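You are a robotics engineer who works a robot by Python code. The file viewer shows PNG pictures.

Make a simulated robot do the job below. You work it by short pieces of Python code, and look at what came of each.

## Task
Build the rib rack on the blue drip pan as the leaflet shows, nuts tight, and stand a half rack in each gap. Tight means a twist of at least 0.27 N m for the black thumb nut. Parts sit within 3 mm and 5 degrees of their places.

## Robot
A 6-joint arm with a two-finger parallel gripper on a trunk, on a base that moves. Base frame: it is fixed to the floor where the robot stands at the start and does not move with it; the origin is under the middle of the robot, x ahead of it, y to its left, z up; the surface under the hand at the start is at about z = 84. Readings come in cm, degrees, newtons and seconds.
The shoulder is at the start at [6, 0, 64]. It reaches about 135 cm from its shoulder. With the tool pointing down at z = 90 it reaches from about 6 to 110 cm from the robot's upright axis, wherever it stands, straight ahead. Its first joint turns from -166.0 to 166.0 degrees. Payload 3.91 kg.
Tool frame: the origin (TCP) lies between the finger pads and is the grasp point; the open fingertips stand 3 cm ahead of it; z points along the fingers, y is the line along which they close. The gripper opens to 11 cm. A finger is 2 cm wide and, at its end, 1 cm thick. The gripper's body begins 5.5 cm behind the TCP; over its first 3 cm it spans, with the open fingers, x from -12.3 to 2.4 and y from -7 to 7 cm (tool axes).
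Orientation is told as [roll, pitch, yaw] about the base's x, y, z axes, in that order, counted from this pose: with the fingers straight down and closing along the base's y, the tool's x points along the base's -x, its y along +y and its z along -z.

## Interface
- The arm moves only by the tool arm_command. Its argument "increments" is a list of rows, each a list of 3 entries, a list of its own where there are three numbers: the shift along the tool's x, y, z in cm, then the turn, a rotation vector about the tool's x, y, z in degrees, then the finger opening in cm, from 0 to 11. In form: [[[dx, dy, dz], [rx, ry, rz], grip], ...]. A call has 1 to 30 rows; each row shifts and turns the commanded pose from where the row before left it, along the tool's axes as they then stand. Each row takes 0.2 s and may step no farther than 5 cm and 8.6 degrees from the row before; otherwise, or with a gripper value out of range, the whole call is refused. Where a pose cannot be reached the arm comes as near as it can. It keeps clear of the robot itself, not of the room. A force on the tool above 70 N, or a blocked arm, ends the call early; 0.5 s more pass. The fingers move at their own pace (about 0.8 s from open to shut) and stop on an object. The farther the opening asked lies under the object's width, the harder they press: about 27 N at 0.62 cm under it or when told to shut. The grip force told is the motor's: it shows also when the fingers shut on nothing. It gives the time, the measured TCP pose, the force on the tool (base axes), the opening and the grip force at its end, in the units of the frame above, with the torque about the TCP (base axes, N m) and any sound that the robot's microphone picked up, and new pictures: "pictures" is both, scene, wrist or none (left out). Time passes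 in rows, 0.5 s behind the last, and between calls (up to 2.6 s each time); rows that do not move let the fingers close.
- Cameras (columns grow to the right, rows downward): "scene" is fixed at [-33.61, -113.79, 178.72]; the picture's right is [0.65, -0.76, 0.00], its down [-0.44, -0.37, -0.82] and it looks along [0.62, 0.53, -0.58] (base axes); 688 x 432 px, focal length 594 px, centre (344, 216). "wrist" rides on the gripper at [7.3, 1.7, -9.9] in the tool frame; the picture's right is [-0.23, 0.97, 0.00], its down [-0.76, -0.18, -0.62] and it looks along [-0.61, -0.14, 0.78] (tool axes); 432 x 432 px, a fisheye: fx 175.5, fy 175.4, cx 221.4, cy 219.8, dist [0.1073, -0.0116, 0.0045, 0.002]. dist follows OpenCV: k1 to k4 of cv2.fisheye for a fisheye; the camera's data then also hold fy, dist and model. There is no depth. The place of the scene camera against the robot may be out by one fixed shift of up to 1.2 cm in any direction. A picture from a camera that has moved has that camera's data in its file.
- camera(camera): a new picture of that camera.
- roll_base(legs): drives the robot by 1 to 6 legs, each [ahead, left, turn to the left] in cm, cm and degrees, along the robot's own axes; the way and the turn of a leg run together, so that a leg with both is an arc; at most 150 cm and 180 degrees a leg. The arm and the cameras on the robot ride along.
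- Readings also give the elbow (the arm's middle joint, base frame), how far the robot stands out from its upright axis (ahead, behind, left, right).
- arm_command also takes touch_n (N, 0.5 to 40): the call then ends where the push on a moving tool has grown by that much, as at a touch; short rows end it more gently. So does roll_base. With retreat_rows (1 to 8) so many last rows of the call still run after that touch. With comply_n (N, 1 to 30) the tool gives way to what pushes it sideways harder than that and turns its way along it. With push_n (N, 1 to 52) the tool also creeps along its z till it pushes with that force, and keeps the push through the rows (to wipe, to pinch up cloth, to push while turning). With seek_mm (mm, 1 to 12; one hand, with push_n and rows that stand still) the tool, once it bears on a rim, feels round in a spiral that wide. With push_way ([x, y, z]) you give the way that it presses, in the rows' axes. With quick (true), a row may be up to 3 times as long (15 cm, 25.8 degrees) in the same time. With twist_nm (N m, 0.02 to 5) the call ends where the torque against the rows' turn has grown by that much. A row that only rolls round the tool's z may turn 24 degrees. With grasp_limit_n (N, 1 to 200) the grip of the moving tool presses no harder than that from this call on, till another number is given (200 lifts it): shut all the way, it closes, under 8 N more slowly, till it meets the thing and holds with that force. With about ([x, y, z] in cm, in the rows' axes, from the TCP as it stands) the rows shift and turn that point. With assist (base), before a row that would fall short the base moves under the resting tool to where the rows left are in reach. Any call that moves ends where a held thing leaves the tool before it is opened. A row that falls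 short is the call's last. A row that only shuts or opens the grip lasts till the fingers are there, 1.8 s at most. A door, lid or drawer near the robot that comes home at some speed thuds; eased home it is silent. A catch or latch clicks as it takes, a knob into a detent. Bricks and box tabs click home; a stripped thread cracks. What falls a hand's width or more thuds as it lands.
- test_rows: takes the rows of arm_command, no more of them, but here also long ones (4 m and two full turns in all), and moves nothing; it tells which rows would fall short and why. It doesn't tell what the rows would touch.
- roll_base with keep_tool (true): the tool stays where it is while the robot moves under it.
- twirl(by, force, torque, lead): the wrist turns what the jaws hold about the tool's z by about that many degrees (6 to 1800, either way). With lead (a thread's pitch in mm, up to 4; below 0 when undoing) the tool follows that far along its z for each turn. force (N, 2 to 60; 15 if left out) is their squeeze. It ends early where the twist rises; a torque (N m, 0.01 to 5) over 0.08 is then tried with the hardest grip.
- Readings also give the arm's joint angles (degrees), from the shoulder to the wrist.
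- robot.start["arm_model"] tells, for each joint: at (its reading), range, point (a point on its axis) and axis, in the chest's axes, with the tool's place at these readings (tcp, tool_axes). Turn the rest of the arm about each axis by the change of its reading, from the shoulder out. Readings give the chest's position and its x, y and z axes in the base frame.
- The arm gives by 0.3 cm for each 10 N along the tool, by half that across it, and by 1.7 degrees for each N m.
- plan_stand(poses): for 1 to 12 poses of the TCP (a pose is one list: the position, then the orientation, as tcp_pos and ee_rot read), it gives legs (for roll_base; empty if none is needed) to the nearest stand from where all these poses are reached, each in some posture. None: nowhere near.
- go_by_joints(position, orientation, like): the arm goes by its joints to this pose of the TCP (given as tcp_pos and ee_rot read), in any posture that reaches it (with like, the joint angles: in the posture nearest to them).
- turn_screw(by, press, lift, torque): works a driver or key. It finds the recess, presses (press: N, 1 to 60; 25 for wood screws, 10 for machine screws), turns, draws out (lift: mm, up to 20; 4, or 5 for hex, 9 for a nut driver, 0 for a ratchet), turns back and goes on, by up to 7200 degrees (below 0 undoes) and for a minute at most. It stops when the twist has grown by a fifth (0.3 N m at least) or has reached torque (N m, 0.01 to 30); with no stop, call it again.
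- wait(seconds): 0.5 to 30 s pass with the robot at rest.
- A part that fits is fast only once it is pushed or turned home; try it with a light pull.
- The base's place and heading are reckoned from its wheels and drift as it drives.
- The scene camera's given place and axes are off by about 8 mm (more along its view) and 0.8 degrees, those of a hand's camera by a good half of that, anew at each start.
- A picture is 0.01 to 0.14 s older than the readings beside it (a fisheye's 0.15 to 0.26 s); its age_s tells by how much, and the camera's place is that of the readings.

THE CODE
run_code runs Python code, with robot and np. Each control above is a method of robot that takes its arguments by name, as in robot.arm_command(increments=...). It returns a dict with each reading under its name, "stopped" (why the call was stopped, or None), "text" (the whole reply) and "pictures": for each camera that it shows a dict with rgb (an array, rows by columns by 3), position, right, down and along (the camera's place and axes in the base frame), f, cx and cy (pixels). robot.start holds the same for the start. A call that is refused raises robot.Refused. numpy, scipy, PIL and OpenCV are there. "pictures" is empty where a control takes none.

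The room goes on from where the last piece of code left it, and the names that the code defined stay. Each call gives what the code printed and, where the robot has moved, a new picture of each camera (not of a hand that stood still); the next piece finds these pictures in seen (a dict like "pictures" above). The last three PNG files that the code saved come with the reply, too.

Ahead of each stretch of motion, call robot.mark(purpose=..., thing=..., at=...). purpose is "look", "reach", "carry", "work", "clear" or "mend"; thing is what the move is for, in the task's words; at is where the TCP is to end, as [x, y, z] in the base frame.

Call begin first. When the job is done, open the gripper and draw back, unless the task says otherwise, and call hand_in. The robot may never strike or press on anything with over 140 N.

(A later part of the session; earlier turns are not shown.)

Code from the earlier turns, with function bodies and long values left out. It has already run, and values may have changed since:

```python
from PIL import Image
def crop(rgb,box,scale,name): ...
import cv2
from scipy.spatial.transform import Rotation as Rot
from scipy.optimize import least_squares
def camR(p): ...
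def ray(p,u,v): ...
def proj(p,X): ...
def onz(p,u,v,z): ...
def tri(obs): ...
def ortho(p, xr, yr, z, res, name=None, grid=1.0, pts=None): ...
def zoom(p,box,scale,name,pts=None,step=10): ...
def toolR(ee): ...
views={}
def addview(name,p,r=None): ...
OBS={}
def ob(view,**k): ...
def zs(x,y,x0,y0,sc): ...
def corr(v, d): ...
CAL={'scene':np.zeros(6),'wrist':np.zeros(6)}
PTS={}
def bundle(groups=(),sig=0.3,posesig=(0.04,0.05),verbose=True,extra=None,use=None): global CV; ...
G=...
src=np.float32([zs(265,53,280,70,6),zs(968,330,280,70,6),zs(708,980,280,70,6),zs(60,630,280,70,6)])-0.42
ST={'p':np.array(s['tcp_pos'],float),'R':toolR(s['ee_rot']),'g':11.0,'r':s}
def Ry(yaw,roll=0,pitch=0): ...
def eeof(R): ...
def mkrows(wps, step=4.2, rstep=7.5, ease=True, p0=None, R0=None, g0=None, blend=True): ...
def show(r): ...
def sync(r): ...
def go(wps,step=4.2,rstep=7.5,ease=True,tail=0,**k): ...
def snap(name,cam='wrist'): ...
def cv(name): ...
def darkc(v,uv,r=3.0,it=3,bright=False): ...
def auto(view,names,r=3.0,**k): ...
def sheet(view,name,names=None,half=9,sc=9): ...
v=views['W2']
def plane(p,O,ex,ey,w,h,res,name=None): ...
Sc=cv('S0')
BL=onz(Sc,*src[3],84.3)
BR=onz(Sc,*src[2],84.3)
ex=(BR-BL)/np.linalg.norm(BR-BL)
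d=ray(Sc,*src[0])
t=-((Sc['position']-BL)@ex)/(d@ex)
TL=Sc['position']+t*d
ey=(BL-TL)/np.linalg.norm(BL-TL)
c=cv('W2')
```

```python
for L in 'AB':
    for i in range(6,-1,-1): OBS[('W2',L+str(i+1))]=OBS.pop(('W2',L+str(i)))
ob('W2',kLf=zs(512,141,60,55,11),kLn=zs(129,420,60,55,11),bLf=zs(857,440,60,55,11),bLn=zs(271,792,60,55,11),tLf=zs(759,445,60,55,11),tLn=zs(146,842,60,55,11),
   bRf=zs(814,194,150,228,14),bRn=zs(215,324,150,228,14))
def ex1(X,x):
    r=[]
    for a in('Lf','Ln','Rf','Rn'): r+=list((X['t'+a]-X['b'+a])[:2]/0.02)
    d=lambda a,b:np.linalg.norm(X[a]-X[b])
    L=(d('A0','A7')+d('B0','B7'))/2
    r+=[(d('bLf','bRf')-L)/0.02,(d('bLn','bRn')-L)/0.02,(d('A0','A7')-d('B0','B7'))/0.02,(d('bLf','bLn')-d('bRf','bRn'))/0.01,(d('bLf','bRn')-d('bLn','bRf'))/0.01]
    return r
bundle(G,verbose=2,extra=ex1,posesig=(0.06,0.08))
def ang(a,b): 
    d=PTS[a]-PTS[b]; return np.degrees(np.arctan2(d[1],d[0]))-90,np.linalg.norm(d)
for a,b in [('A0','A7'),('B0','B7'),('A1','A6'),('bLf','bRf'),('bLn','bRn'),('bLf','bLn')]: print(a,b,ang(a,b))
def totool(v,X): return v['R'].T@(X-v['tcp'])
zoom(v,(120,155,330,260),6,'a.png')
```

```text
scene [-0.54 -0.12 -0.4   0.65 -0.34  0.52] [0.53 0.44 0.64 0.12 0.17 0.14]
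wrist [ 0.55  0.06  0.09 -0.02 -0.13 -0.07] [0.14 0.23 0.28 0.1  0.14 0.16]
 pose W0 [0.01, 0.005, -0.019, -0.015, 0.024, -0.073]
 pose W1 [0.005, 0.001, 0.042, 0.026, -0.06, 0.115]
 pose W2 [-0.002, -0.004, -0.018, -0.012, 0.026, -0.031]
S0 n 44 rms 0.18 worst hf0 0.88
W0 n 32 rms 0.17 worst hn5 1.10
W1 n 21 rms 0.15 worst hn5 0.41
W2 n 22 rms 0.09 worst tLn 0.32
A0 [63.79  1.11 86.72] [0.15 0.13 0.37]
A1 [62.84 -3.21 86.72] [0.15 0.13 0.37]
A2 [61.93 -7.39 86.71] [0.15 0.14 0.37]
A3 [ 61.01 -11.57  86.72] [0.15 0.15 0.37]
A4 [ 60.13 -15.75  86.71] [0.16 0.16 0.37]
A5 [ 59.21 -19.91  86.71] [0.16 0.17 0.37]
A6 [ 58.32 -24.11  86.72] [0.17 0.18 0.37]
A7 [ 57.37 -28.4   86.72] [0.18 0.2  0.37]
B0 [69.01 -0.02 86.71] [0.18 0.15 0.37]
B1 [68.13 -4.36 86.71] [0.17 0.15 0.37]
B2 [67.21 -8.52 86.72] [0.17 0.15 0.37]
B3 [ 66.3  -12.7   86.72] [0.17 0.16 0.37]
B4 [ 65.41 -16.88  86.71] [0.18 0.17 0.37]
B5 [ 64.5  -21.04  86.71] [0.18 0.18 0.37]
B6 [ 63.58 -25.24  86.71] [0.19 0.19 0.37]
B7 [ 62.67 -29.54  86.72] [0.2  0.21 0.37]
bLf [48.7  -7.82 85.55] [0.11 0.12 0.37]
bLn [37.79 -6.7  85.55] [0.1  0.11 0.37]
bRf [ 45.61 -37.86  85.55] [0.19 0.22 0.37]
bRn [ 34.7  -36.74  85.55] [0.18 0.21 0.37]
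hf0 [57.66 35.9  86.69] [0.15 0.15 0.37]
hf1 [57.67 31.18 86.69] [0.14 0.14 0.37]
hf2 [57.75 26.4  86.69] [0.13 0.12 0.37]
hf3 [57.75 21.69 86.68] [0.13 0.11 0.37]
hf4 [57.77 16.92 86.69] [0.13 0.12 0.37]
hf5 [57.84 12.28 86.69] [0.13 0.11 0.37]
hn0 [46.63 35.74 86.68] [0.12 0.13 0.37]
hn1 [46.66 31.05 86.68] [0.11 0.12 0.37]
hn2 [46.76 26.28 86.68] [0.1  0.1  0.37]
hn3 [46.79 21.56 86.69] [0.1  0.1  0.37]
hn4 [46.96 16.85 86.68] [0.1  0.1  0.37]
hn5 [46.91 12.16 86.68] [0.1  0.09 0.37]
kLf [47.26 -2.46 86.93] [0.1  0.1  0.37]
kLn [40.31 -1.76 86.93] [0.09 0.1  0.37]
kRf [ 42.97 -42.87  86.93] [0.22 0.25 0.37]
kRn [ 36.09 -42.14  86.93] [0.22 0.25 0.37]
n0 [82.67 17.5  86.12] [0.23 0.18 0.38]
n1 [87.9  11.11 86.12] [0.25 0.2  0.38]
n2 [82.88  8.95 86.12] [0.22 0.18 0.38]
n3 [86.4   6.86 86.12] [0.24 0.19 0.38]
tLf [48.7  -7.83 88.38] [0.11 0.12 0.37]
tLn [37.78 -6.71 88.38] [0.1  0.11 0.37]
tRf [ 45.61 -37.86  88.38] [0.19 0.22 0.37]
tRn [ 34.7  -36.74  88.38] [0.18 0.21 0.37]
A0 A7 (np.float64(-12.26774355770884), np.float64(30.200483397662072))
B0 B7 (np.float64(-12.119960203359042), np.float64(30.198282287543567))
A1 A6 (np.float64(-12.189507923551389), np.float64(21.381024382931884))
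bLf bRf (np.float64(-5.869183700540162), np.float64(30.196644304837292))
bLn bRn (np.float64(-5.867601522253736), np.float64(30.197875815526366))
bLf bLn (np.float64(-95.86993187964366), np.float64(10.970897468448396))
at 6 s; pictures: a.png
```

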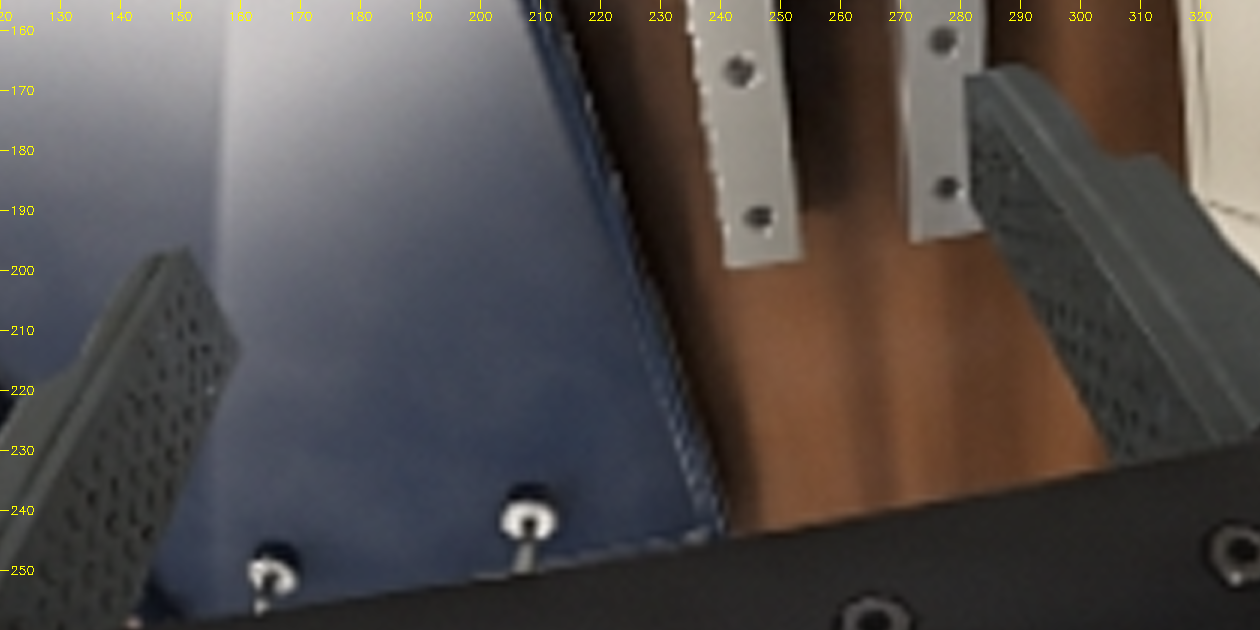

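```python
for n in('W0','W1','W2'):
    v=views[n]; print(np.round(camR(v)@v['R'],4).tolist())
Rct=Rot.from_matrix(np.array([camR(views[n])@views[n]['R'] for n in('W0','W1','W2')])).mean().as_matrix()
pct=np.array([7.32,1.7,-9.92])
def toolcam(v=None,d=None):
    w=dict(views['W0'] if v is None else v); w['position']=pct.copy(); w['right'],w['down'],w['along']=Rct
    return corr(w,CAL['wrist'] if d is None else d)
def tcp_from_cam(v):
    R=camR(v).T@Rct; return v['position']-R@pct,R
tc=toolcam()
FC={(1,-5.51,3):(151.2,196.0),(-1,-5.51,3):(160.2,213.5),(1,5.51,3):(280.7,167.5),(-1,5.51,3):(281.7,189)}
for X,u in FC.items():
    d=ray(tc,*u); t=(X[1]-tc['position'][1])/d[1]
    print(X,proj(tc,X),u,tc['position']+t*d, onz(tc,*u,3))
for n in('W0','W1','W2'):
    p,R=tcp_from_cam(views[n]); print(p,eeof(R),views[n]['tcp'])
c=cv('W2')
print(onz(c,240.8,199.5,86.72),onz(c,253.7,198.2,86.72))
```

```text
[[-0.2267, 0.974, -0.0001], [-0.7611, -0.1773, -0.6238], [-0.6076, -0.1414, 0.7815]]
[[-0.2264, 0.9741, -0.0007], [-0.762, -0.1775, -0.6227], [-0.6068, -0.1405, 0.7824]]
[[-0.2257, 0.9742, 0.0018], [-0.7627, -0.1754, -0.6225], [-0.6062, -0.1418, 0.7827]]
(1, -5.51, 3) [151.39 197.04] (151.2, 196.0) [ 1.08 -5.51  3.05] [ 1.1  -5.48  3.  ]
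(-1, -5.51, 3) [160.62 214.65] (160.2, 213.5) [-0.89 -5.51  3.03] [-0.87 -5.49  3.  ]
(1, 5.51, 3) [278.87 169.79] (280.7, 167.5) [1.44 5.51 2.4 ] [1.17 5.67 3.  ]
(-1, 5.51, 3) [279.99 191.21] (281.7, 189) [-0.45  5.51  2.41] [-0.81  5.67  3.  ]
[ 55.56  35.28 108.01] [-0.09  0.04 -0.03] [ 55.42  35.18 107.98]
[ 54.06   7.9  106.92] [  0.16   0.01 -80.01] [ 54.19   7.82 106.97]
[ 55.7  -20.06 102.76] [   0.03    0.06 -100.06] [ 55.71 -20.18 102.71]
[ 55.95 -29.63  86.72] [ 58.13 -30.25  86.72]
at 6 s; pictures: none, as the robot has not moved
```

```python
def ex2(X,x):
    t=toolcam(d=x[6:12])
    return list(ex1(X,x))+list(np.ravel([(proj(t,k)-u)/0.9 for k,u in FC.items()]))
bundle(G,verbose=1,extra=ex2,posesig=(0.06,0.08))
def best(v,w=0.7):
    p,R=tcp_from_cam(v)
    R2=Rot.from_matrix(np.array([R,v['R']])).mean().as_matrix()
    p=v['position']-R2@pct
    return w*p+(1-w)*v['tcp'],R2
ST['p'],ST['R']=best(views['W2'])
cA=np.mean([PTS['A%d'%i] for i in range(8)],0); print(cA,ang('A0','A7'),ang('bLf','bRf'),PTS['bLf'])
r=go([((cA[0],cA[1],93.0),Ry(-102.2),4.2)])
v=snap('W3'); print('cam tcp',tcp_from_cam(v)[0]-ST['p'],eeof(tcp_from_cam(v)[1]))
zoom(v,(20,0,432,300),3,'a.png',step=20,pts=[proj(cv('W3'),PTS[n]) for n in PTS])
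```

```text
scene [-1.06  0.12 -0.6   0.64 -0.55  0.37] [0.4  0.36 0.44 0.12 0.14 0.11]
wrist [ 0.52  0.17  0.27 -0.05  0.03 -0.27] [0.05 0.05 0.1  0.1  0.11 0.12]
 pose W0 [-0.015, -0.014, -0.038, -0.031, 0.05, -0.072]
 pose W1 [0.042, -0.018, 0.024, 0.009, -0.086, 0.097]
 pose W2 [-0.003, -0.0, -0.012, -0.0, 0.026, -0.03]
S0 n 44 rms 0.18 worst hf0 0.88
W0 n 32 rms 0.17 worst hn5 1.12
W1 n 21 rms 0.15 worst hn5 0.43
W2 n 22 rms 0.09 worst tLn 0.32
[ 60.47 -13.83  86.63] (np.float64(-12.52366409460754), np.float64(30.20792622874276)) (np.float64(-6.115987177483817), np.float64(30.204154492225733)) [48.62 -7.94 85.46]
t 7.4 tcp [60.32, -13.67, 93.62] rot [0.0, 0.1, -102.0] F [0.5, 0.2, -0.8] T [0.0, -0.03, 0.01] gap 4.26 gf 0.0 stop None
   > joints allow a turn about the tool's z of: [80.0, -260.0]
   err [-0.15  0.16  0.62] [ 0.1  -0.02  0.2 ] joints [14.3, -2.9, 0.0, 107.3, 0.1, 75.5, 87.6]
W3 cam in tool [ 7.25  1.76 -9.87] rel cmd [  7.36   1.56 -10.5 ]
cam tcp [-0.12  0.09  0.57] [  -0.06    0.1  -102.1 ]
at 7 s; pictures: scene, wrist, a.png
```

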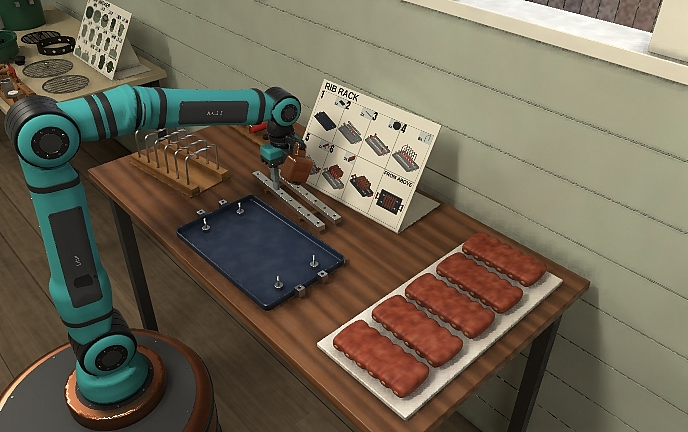

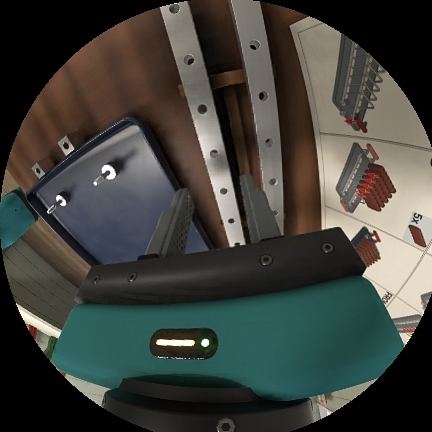

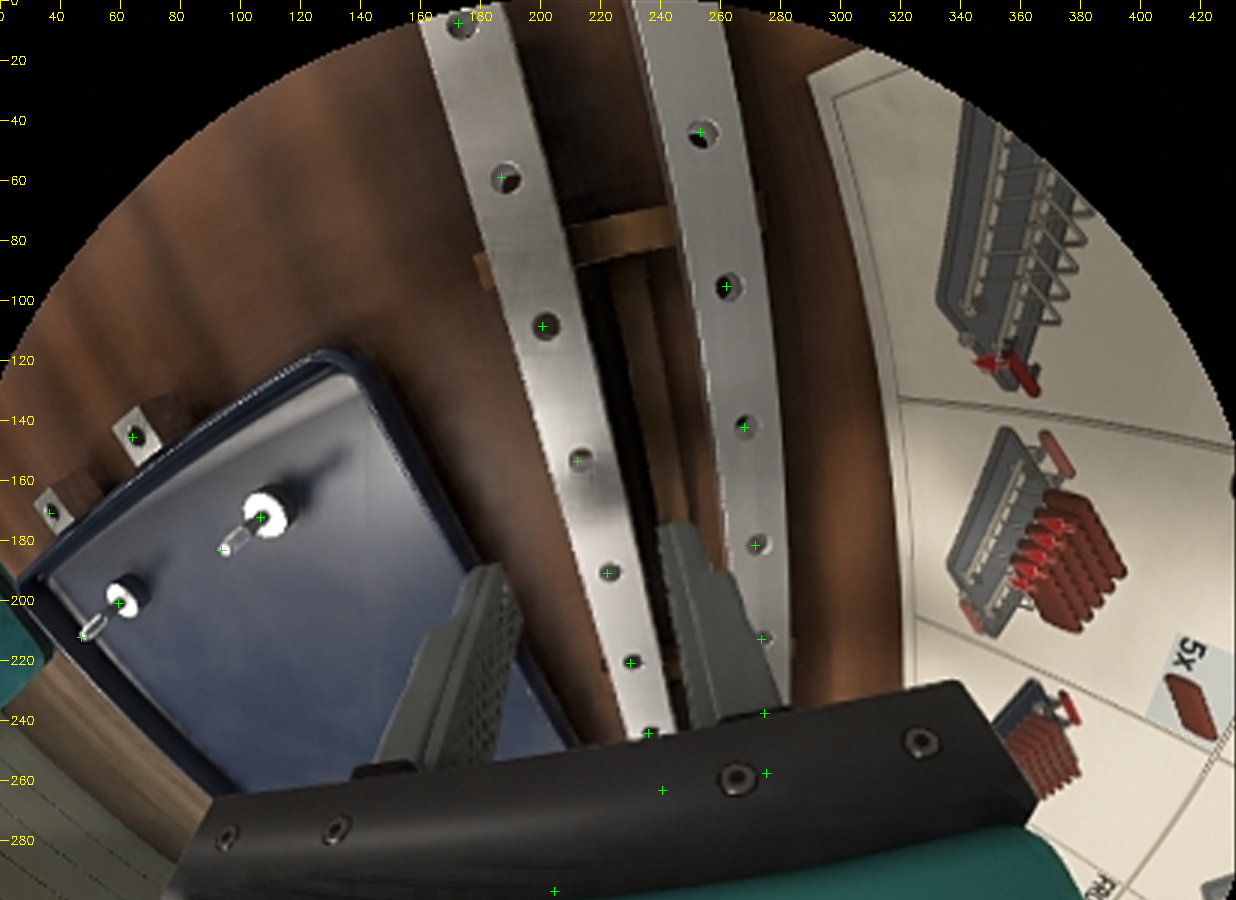

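```python
q=robot.camera(camera='wrist'); p=q['pictures']['wrist']; print(q.keys())
print(tcp_from_cam(p)[0],tcp_from_cam(views['W3'])[0],tcp_from_cam(seen['wrist'])[0],p['age_s'],views['W3']['age_s'])
print(r['text'])
print(robot.test_rows(increments=[[[0,0,1],[0,0,0],4.2]])['text'])
print(np.abs(p['rgb'].astype(int)-views['W3']['rgb']).mean())
zoom(p,(160,0,280,125),8,'a.png')
zoom(p,(170,130,290,255),8,'b.png')
zoom(p,(25,130,125,220),10,'c.png')
```

```text
dict_keys(['stopped', 'text', 'taken', 'pictures'])
[ 60.35 -13.74  93.57] [ 60.35 -13.74  93.57] [ 60.35 -13.74  93.57] 0.165 0.165
time: 7.4
tcp_pos: [60.32, -13.67, 93.62]
ee_rot: [0.0, 0.1, -102.0]
wrist_force: [0.5, 0.2, -0.8]
torque: [0.0, -0.03, 0.01]
finger_gap: 4.26
grasp_force: 0.0
joint angles: [14.3, -2.9, 0.0, 107.3, 0.1, 75.5, 87.6]
elbow: [7.19, -0.3, 123.37]
joints allow a turn about the tool's z of: [80.0, -260.0]
robot x, y, heading: [-0.04, 0.27, 0.0]
stands out: [66.3, 30.5, 30.5, 30.5]
chest position: [6.22, -0.01, 63.98]
chest axes: [[1.0, 0.0, -0.0027], [0.0, 1.0, 0.0005], [0.0027, -0.0005, 1.0]]
every row is in reach
1.0659311414037493
at 7 s; pictures: scene, wrist, a.png, b.png, c.png
```

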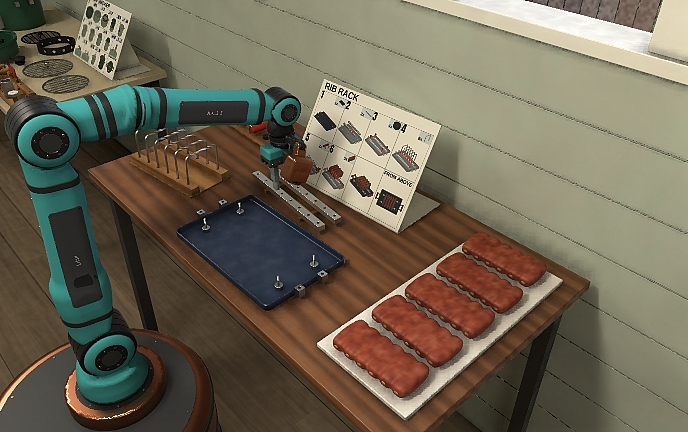

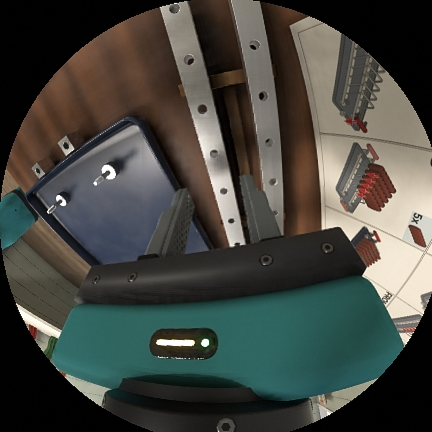

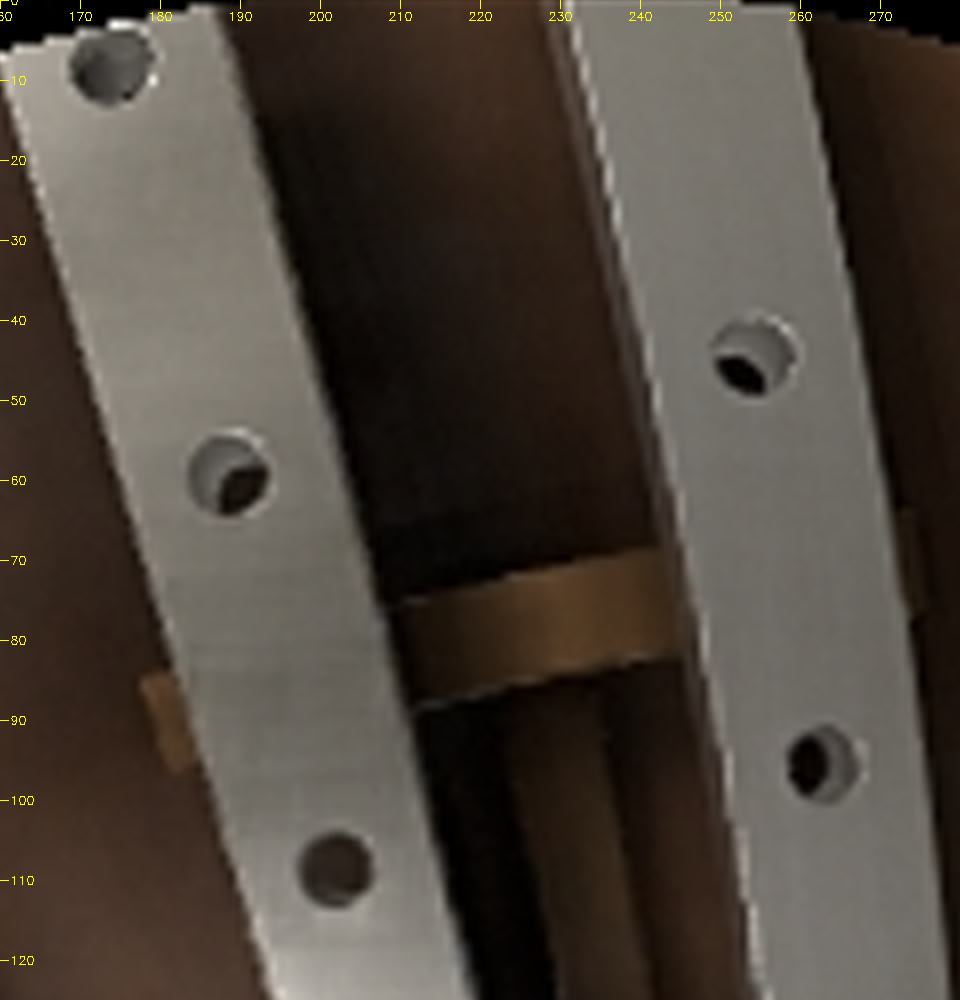

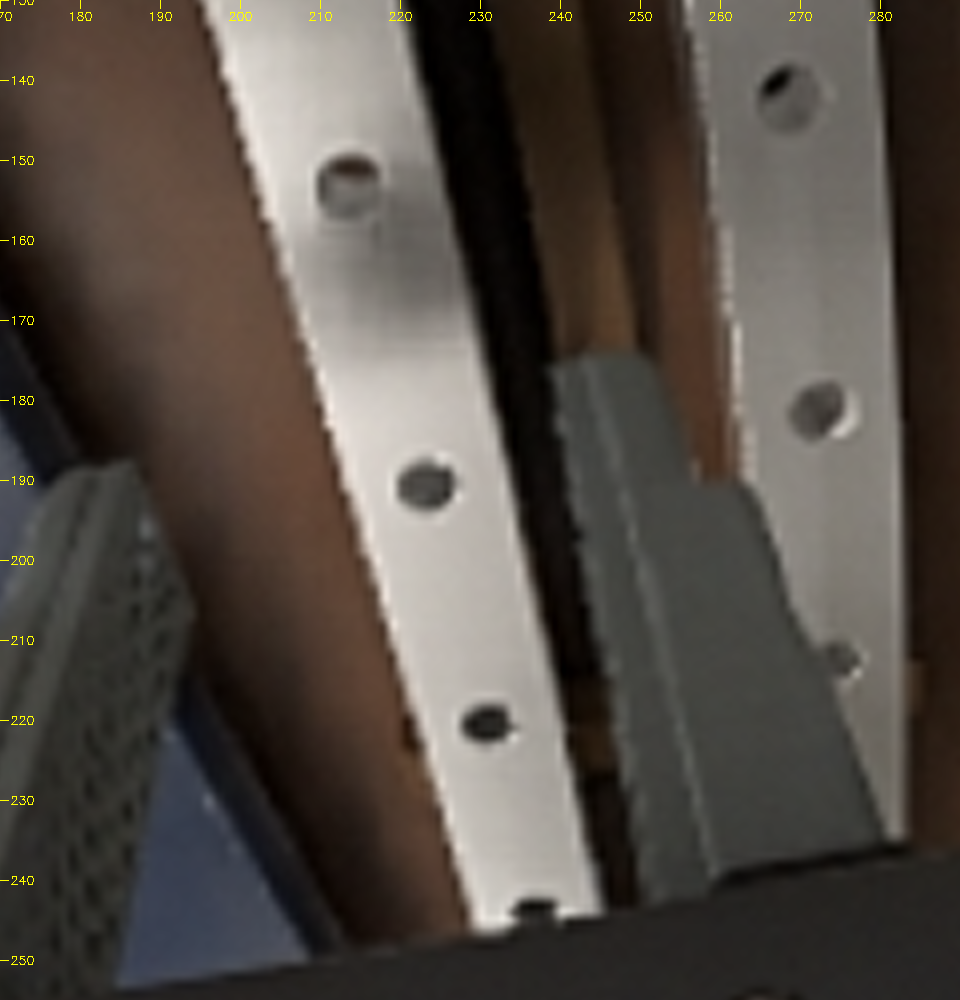

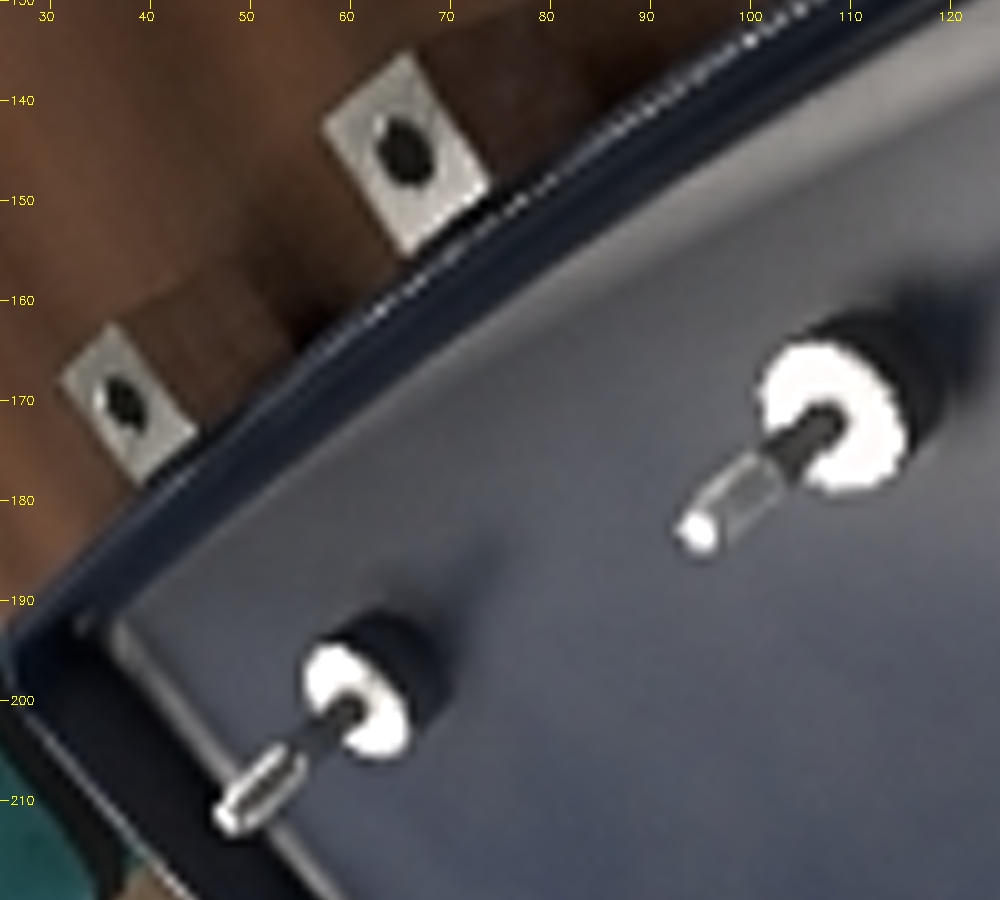

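```python
ob('W3',A0=zs(112,66,160,0,8),A1=zs(228,475,160,0,8),A2=zs(336,870,160,0,8),B1=zs(755,355,160,0,8),B2=zs(824,765,160,0,8),
   A3=zs(349,187,170,130,8),A4=zs(426,484,170,130,8),A5=zs(486,723,170,130,8),B3=zs(791,97,170,130,8),B4=zs(822,411,170,130,8),
   kLf=zs(406,153,25,130,10),kLn=zs(126,404,25,130,10),bLf=zs(833,416,25,130,10),bLn=zs(357,701,25,130,10),tLf=zs(698,532,25,130,10),tLn=zs(229,820,25,130,10))
FC[(1,-2.11,3)]=zs(136,460,170,130,8); FC[(-1,-2.11,3)]=zs(196,612,170,130,8); FC[(1,2.11,3)]=zs(551,363,170,130,8)
bundle(G,verbose=1,extra=ex2,posesig=(0.2,0.12))
bundle(G,verbose=2,extra=ex2,posesig=(0.08,0.08))
tc=toolcam()
for X,u in FC.items(): print(X,onz(tc,*u,3))
for a,b in [('A0','A7'),('B0','B7'),('A1','A6'),('bLf','bRf')]: print(a,b,ang(a,b))
```

```text
scene [-0.74  0.09 -0.53  0.67 -0.46  0.42] [0.52 0.37 0.68 0.12 0.17 0.14]
wrist [ 0.5   0.15  0.34 -0.01 -0.04 -0.19] [0.05 0.04 0.09 0.11 0.14 0.16]
 pose W0 [-0.081, -0.078, -0.087, -0.039, 0.014, -0.091]
 pose W1 [0.081, -0.049, 0.062, 0.016, -0.074, 0.14]
 pose W2 [0.07, -0.031, -0.008, -0.019, 0.015, -0.057]
 pose W3 [-0.02, 0.005, -0.08, 0.019, 0.047, 0.017]
S0 n 44 rms 0.18 worst hf0 0.85
W0 n 32 rms 0.17 worst hn5 1.10
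W1 n 21 rms 0.14 worst A0 0.43
W2 n 22 rms 0.09 worst tLn 0.29
W3 n 16 rms 0.09 worst tLf 0.26
scene [-0.98  0.21 -0.76  0.65 -0.55  0.37] [0.4  0.34 0.43 0.11 0.14 0.11]
wrist [ 0.52  0.16  0.32 -0.03  0.03 -0.27] [0.04 0.04 0.09 0.09 0.11 0.12]
 pose W0 [-0.016, -0.036, -0.044, -0.03, 0.032, -0.078]
 pose W1 [0.07, -0.036, 0.042, 0.002, -0.085, 0.102]
 pose W2 [0.035, -0.003, 0.014, -0.003, 0.004, -0.047]
 pose W3 [-0.039, 0.029, -0.048, 0.014, 0.038, 0.018]
S0 n 44 rms 0.18 worst hf0 0.87
W0 n 32 rms 0.17 worst hn5 1.11
W1 n 21 rms 0.15 worst A0 0.43
W2 n 22 rms 0.09 worst tLn 0.30
W3 n 16 rms 0.09 worst bLn 0.26
A0 [63.76  0.89 86.53] [0.06 0.08 0.12]
A1 [62.81 -3.44 86.52] [0.06 0.08 0.12]
A2 [61.89 -7.63 86.52] [0.06 0.08 0.12]
A3 [ 60.95 -11.8   86.53] [0.07 0.08 0.12]
A4 [ 60.04 -15.97  86.52] [0.07 0.09 0.12]
A5 [ 59.1  -20.14  86.52] [0.08 0.1  0.12]
A6 [ 58.2  -24.35  86.52] [0.09 0.11 0.12]
A7 [ 57.23 -28.65  86.52] [0.09 0.12 0.12]
B0 [69.01 -0.27 86.52] [0.1  0.09 0.12]
B1 [68.11 -4.6  86.52] [0.07 0.08 0.12]
B2 [67.17 -8.78 86.52] [0.07 0.08 0.12]
B3 [ 66.24 -12.96  86.52] [0.07 0.09 0.12]
B4 [ 65.34 -17.15  86.52] [0.07 0.1  0.12]
B5 [ 64.4  -21.3   86.52] [0.08 0.11 0.12]
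B6 [ 63.46 -25.5   86.52] [0.09 0.12 0.12]
B7 [ 62.53 -29.82  86.52] [0.1  0.13 0.12]
bLf [48.64 -8.   85.33] [0.06 0.07 0.12]
bLn [37.72 -6.82 85.33] [0.08 0.07 0.12]
bRf [ 45.4  -38.08  85.34] [0.12 0.13 0.12]
bRn [ 34.48 -36.9   85.34] [0.13 0.12 0.12]
hf0 [57.81 35.76 86.49] [0.11 0.09 0.13]
hf1 [57.8  31.03 86.49] [0.1  0.09 0.13]
hf2 [57.85 26.24 86.49] [0.08 0.08 0.13]
hf3 [57.83 21.52 86.49] [0.08 0.07 0.13]
hf4 [57.83 16.74 86.49] [0.09 0.09 0.13]
hf5 [57.88 12.1  86.49] [0.07 0.08 0.13]
hn0 [46.76 35.65 86.49] [0.1  0.09 0.13]
hn1 [46.77 30.95 86.49] [0.09 0.09 0.13]
hn2 [46.84 26.16 86.49] [0.08 0.08 0.13]
hn3 [46.84 21.44 86.49] [0.08 0.08 0.13]
hn4 [47.   16.73 86.49] [0.08 0.09 0.13]
hn5 [46.93 12.02 86.49] [0.08 0.07 0.13]
kLf [47.21 -2.63 86.73] [0.06 0.07 0.12]
kLn [40.26 -1.89 86.74] [0.07 0.07 0.12]
kRf [ 42.75 -43.07  86.73] [0.16 0.16 0.12]
kRn [ 35.86 -42.31  86.73] [0.16 0.16 0.12]
n0 [82.77 17.21 85.94] [0.14 0.11 0.15]
n1 [87.99 10.79 85.94] [0.15 0.12 0.15]
n2 [82.94  8.64 85.93] [0.13 0.11 0.15]
n3 [86.46  6.54 85.93] [0.14 0.12 0.15]
tLf [48.64 -8.   88.22] [0.06 0.07 0.12]
tLn [37.71 -6.83 88.22] [0.08 0.07 0.12]
tRf [ 45.4  -38.07  88.22] [0.12 0.13 0.12]
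tRn [ 34.48 -36.9   88.22] [0.13 0.13 0.12]
(1, -5.51, 3) [ 0.99 -5.51  3.  ]
(-1, -5.51, 3) [-0.96 -5.53  3.  ]
(1, 5.51, 3) [1.01 5.53 3.  ]
(-1, 5.51, 3) [-0.96  5.52  3.  ]
(1, -2.11, 3) [ 0.96 -2.15  3.  ]
(-1, -2.11, 3) [-0.99 -2.14  3.  ]
(1, 2.11, 3) [1.02 2.18 3.  ]
A0 A7 (np.float64(-12.479751957537616), np.float64(30.256240352518613))
B0 B7 (np.float64(-12.375748868610145), np.float64(30.254306492833226))
A1 A6 (np.float64(-12.440105364885667), np.float64(21.41558859222527))
bLf bRf (np.float64(-6.141997163454263), np.float64(30.25284023004586))
at 7 s; pictures: none, as the robot has not moved
```

```python
ST['p'],ST['R']=best(views['W3'])
cA=np.mean([PTS['A%d'%i] for i in range(8)],0); print(cA)
def rep(name):
    v=snap(name); p,R=best(v); print('   best',p,eeof(R),' minus cmd',p-ST['p']); return v
rows,p,R,g=mkrows([((cA[0],cA[1],88.15),Ry(-102.45),4.2)],step=2.5)
rows+=[[[0,0,0],[0,0,0],0.0]]
r=robot.arm_command(increments=rows); show(r); ST.update(p=p,R=R,g=0.0,r=r)
v=rep('W4')
zoom(v,(20,0,432,300),3,'a.png',step=20,pts=[proj(cv('W4'),PTS[n]) for n in PTS])
```

```text
[ 60.5  -13.89  86.52]
t 9.3 tcp [60.48, -13.71, 88.11] rot [-0.1, 0.2, -102.4] F [-0.4, 0.1, 0.1] T [0.01, -0.01, 0.04] gap 2.17 gf 27.1 stop None
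   > joints allow a turn about the tool's z of: [80.0, -260.0]
W4 cam in tool [ 7.26  1.72 -9.82] rel cmd [ 7.39  1.68 -9.8 ]
   best [ 60.48 -13.76  88.04] [  -0.06    0.19 -102.5 ]  minus cmd [-0.01  0.13 -0.11]
at 9 s; pictures: scene, wrist, a.png
```

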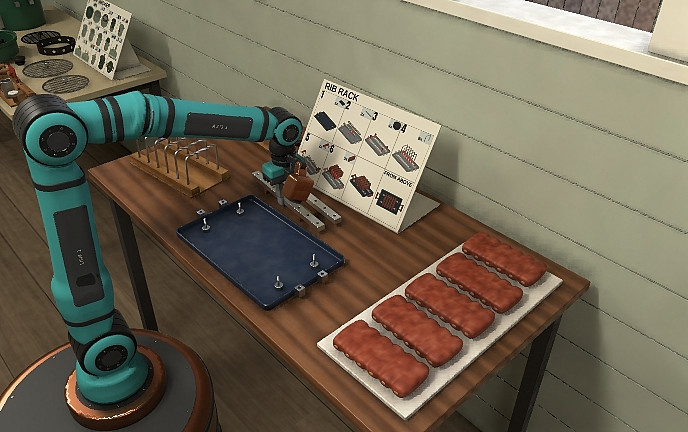

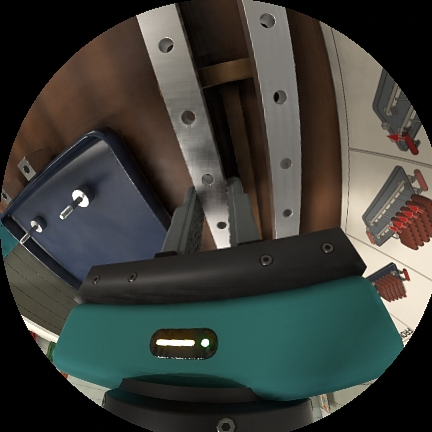

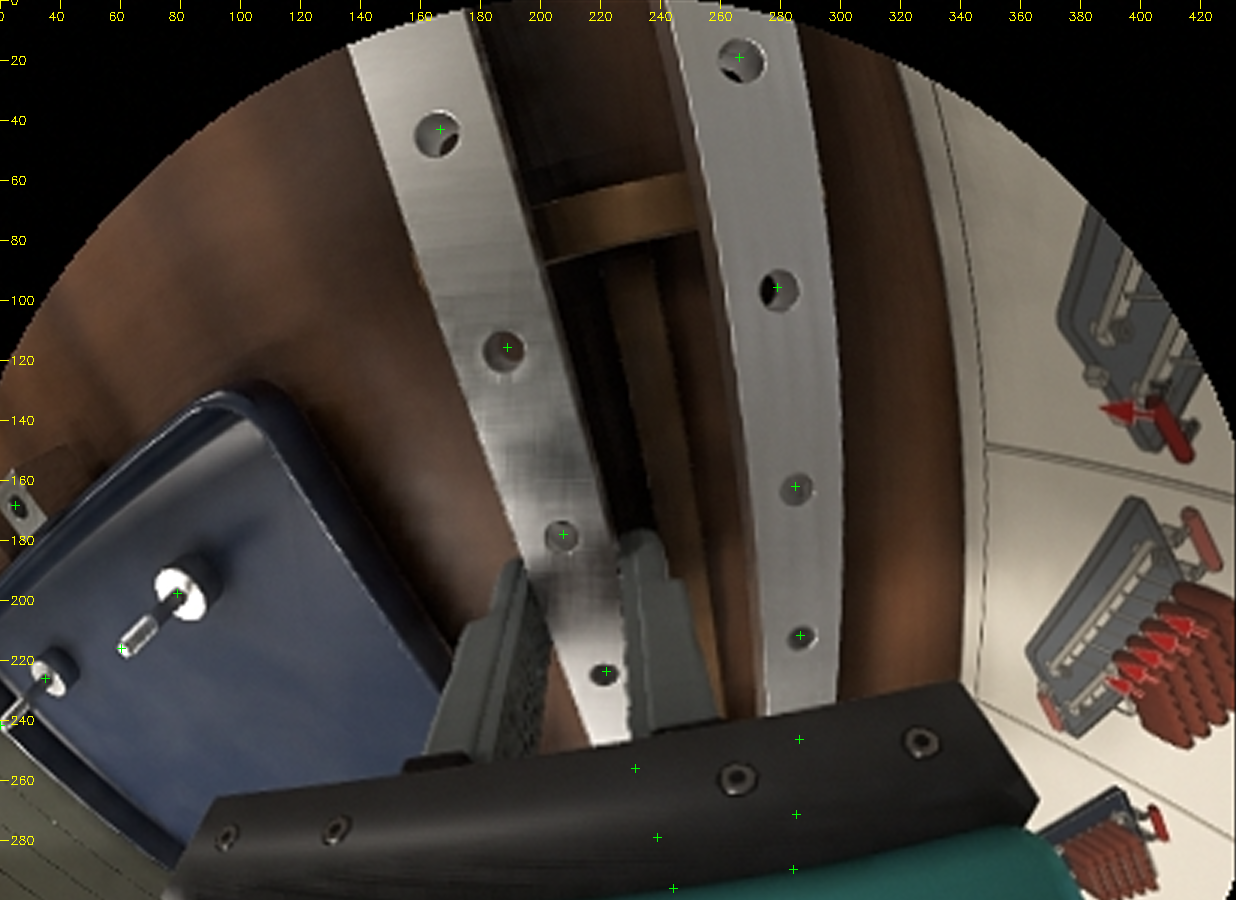

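```python
robot.mark(purpose='carry',thing='near rail',at=[36.1,-21.8,88.4])
cN=(PTS['bLn']+PTS['bRn'])/2
r=go([((60.3,-13.95,92.0),None,0.0),((57,-15,93.8),Ry(-101.6),0.0),((39,-20.8,93.8),Ry(-96.8),0.0),((cN[0],cN[1]+0.1,92.6),Ry(-96.14),0.0)],step=3.2)
v=rep('W5')
zoom(v,(20,0,432,300),3,'a.png',step=20,pts=[proj(cv('W5'),PTS[n]) for n in PTS])
```

```text
t 12.5 tcp [36.2, -21.71, 92.25] rot [-0.2, -0.2, -96.4] F [0.7, 0.3, -2.6] T [-0.02, 0.01, 0.0] gap 2.18 gf 27.2 stop None
   > joints allow a turn about the tool's z of: [110.0, -230.0]
   err [ 0.1   0.05 -0.35] [-0.18  0.22 -0.26] joints [35.6, -21.3, 0.0, 124.5, -0.3, 76.9, 60.7]
W5 cam in tool [ 7.53  1.69 -9.96] rel cmd [ 7.62  1.86 -9.58]
   best [ 36.22 -21.56  92.27] [ -0.19  -0.14 -96.34]  minus cmd [ 0.12  0.21 -0.33]
at 13 s; pictures: scene, wrist, a.png
```

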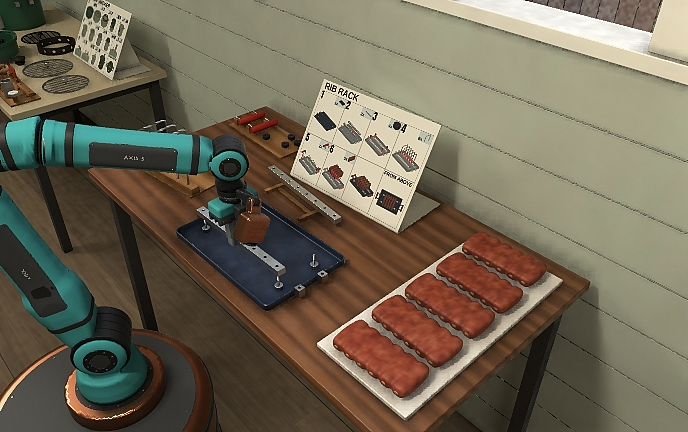

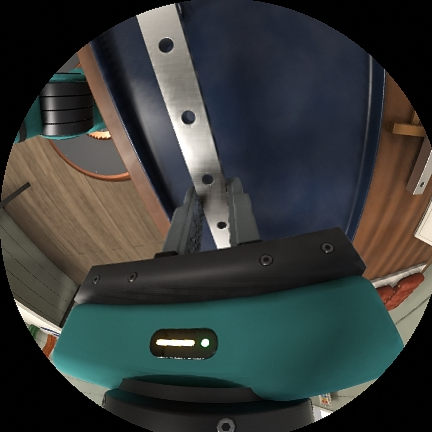

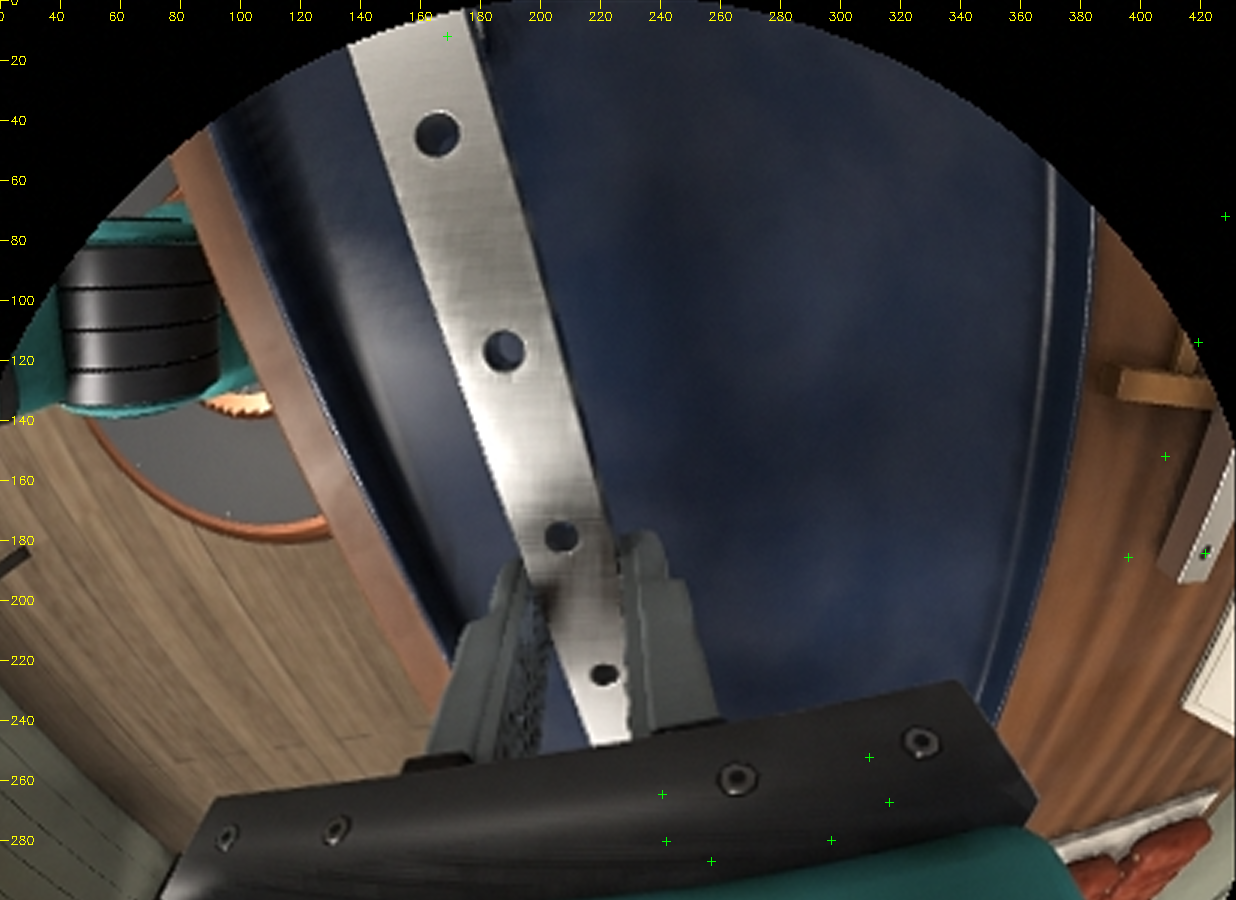

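```python
def circfit(p,c0,r0,n=48,span=0.35,pol=None,show=False):
    # fit a circle in the horizontal plane z=c0[2] of camera p's frame, from the strongest radial edges
    g=p['rgb'].astype(np.float32).mean(2); c=np.array(c0,float); r=r0
    for it in range(4):
        a=np.linspace(0,2*np.pi,n,endpoint=False); rr=np.linspace(r*(1-span),r*(1+span),41)
        X=np.stack([c[0]+np.outer(np.cos(a),rr),c[1]+np.outer(np.sin(a),rr),np.full((n,41),c[2])],-1)
        uv=proj(p,X).astype(np.float32); I=cv2.remap(g,uv[...,0],uv[...,1],cv2.INTER_CUBIC)
        I=cv2.GaussianBlur(I,(7,1),1.5); D=np.gradient(I,axis=1)
        D=np.abs(D) if pol is None else D*pol
        j=D[:,2:-2].argmax(1)+2; w=D[np.arange(n),j]; w=np.clip(w/np.median(w),0,1)
        Q=X[np.arange(n),j,:2]
        so=least_squares(lambda x:(np.linalg.norm(Q-x[:2],axis=1)-x[2])*w,[c[0],c[1],r],loss='soft_l1',f_scale=0.015)
        c[:2]=so.x[:2]; r=so.x[2]
    return c,r,np.sqrt(np.mean(so.fun**2))
np.set_printoptions(precision=3)
def railinhand(name,z=1.5):
    tc=toolcam(views[name]); out=[]
    for u in [(165.6,44.7),(187.8,117),(207,178.7),(221,224.7)]:
        c,rr,e=circfit(tc,onz(tc,*u,z),0.4,pol=1); out.append(c); print(c,round(rr,3),round(e,3))
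    out=np.array(out); print('pitch',np.diff(out[:,0])); return out
H=railinhand('W5')
S5=snap('S5','scene'); Sc=cv('S5')
pb,Rb=best(views['W5'])
pts=[proj(Sc,pb+Rb@np.array([x,0,1.5])-Rb@np.array([0.15,0,0])) for x in(15.12,10.7,6.42,-6.42,-10.7,-15.12)]+[proj(Sc,PTS[n]) for n in('tLn','tRn','bLn','bRn')]
zoom(S5,(185,195,300,295),10,'a.png',pts=pts)
zoom(views['W4'],(15,175,105,245),10,'b.png')
zoom(views['W4'],(240,5,320,225),5,'c.png')
```

```text
[10.511 -0.061  1.5  ] 0.41 0.007
[ 6.226 -0.052  1.5  ] 0.422 0.007
[ 1.954 -0.051  1.5  ] 0.4 0.013
[-2.372 -0.033  1.5  ] 0.395 0.019
pitch [-4.285 -4.271 -4.326]
at 13 s; pictures: a.png, b.png, c.png
```

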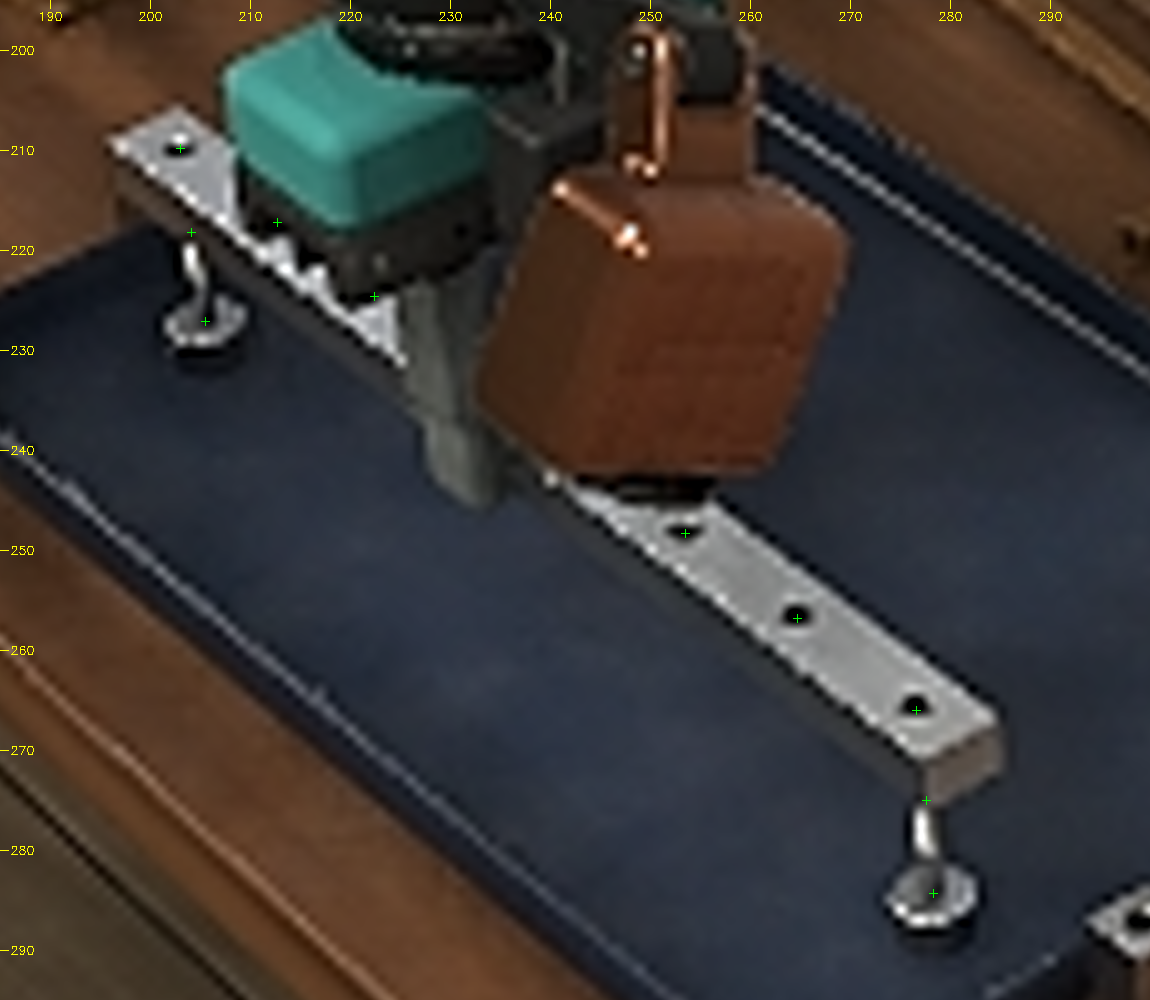

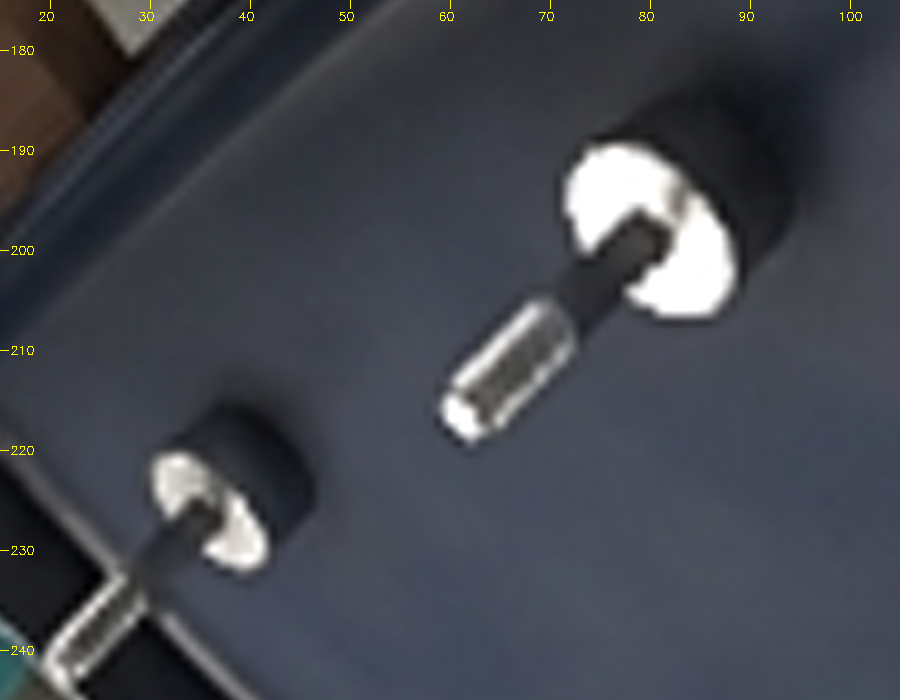

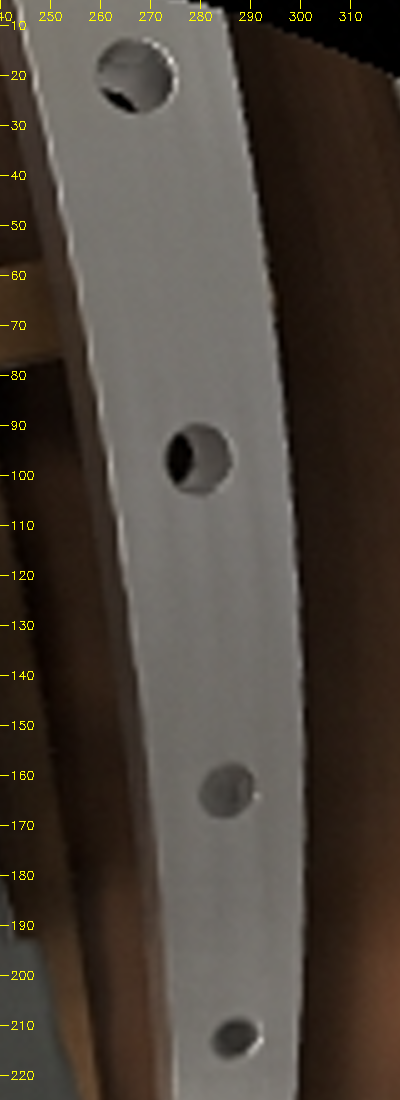

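```python
ob('W4',bLf=zs(650,230,15,175,10),bLn=zs(209,511,15,175,10),tLf=zs(462,416,15,175,10),B1=zs(136,76,240,5,5),B2=zs(198,459,240,5,5),B3=zs(227,790,240,5,5),B4=zs(235,1038,240,5,5))
bundle(G,verbose=1,extra=ex2,posesig=(0.07,0.08))
H=railinhand('W5')
def railtarget(H,a,b,z):
    k=np.polyfit(H[:,0],H[:,1],1); xc=np.mean(H[:,0]-4.283*np.array([2.5,1.5,0.5,-0.5])); off=np.array([xc,np.polyval(k,xc),0])
    yaw=ang(a,b)[0]-90+np.degrees(k[0])   # tool y is mirrored against base turn
    R=Ry(yaw); c=(PTS[a]+PTS[b])/2; p=c-R@off; p[2]=z
    d=R@np.array([1,k[0],0]); print('off',off,'yaw',yaw,'check',np.degrees(np.arctan2(d[1],d[0]))-90,ang(a,b)[0],'target',p)
    return p,R
pT,RT=railtarget(H,'bLn','bRn',91.7)
ST['p'],ST['R']=best(views['W5']); print(ST['p'],eeof(ST['R']))
r=go([(pT,RT,0.0)])
v=rep('W6')
```

```text
scene [-0.992  0.258 -0.865  0.64  -0.562  0.362] [0.388 0.328 0.386 0.111 0.137 0.108]
wrist [ 0.525  0.153  0.322 -0.016  0.053 -0.278] [0.038 0.04  0.091 0.09  0.1   0.113]
 pose W0 [-0.012, -0.032, -0.034, -0.032, 0.028, -0.084]
 pose W1 [0.07, -0.028, 0.039, 0.001, -0.1, 0.09]
 pose W2 [0.04, 0.015, 0.028, -0.001, -0.01, -0.057]
 pose W3 [-0.03, 0.042, -0.032, 0.017, 0.025, 0.007]
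 pose W4 [-0.023, -0.031, -0.026, -0.001, 0.041, 0.03]
S0 n 44 rms 0.19 worst hf0 0.88
W0 n 32 rms 0.17 worst hn5 1.12
W1 n 21 rms 0.15 worst A0 0.43
W2 n 22 rms 0.09 worst tLn 0.29
W3 n 16 rms 0.08 worst tLf 0.20
W4 n 7 rms 0.08 worst bLn 0.18
[10.51  -0.055  1.5  ] 0.41 0.006
[ 6.227 -0.047  1.5  ] 0.422 0.008
[ 1.951 -0.048  1.5  ] 0.399 0.015
[-2.368 -0.034  1.5  ] 0.396 0.016
pitch [-4.283 -4.276 -4.319]
off [-0.203 -0.04   0.   ] yaw -96.24563774065192 check -6.16084934755132 -6.160849285658102 target [ 36.145 -21.693  91.7  ]
[ 36.219 -21.555  92.274] [ -0.189  -0.145 -96.342]
t 13.2 tcp [36.02, -21.9, 91.81] rot [0.0, 0.2, -96.3] F [-1.0, -0.6, -2.7] T [0.0, 0.01, -0.02] gap 2.18 gf 26.4 stop None
   > joints allow a turn about the tool's z of: [110.0, -230.0]
   err [-0.125 -0.207  0.11 ] [ 0.199 -0.022 -0.054] joints [36.3, -21.3, 0.0, 125.0, 0.2, 76.2, 59.9]
W6 cam in tool [ 7.376  1.705 -9.934] rel cmd [  7.12   1.61 -10.07]
   best [ 36.025 -21.862  91.821] [  0.024   0.184 -96.365]  minus cmd [-0.12  -0.169  0.121]
at 13 s; pictures: scene, wrist
```

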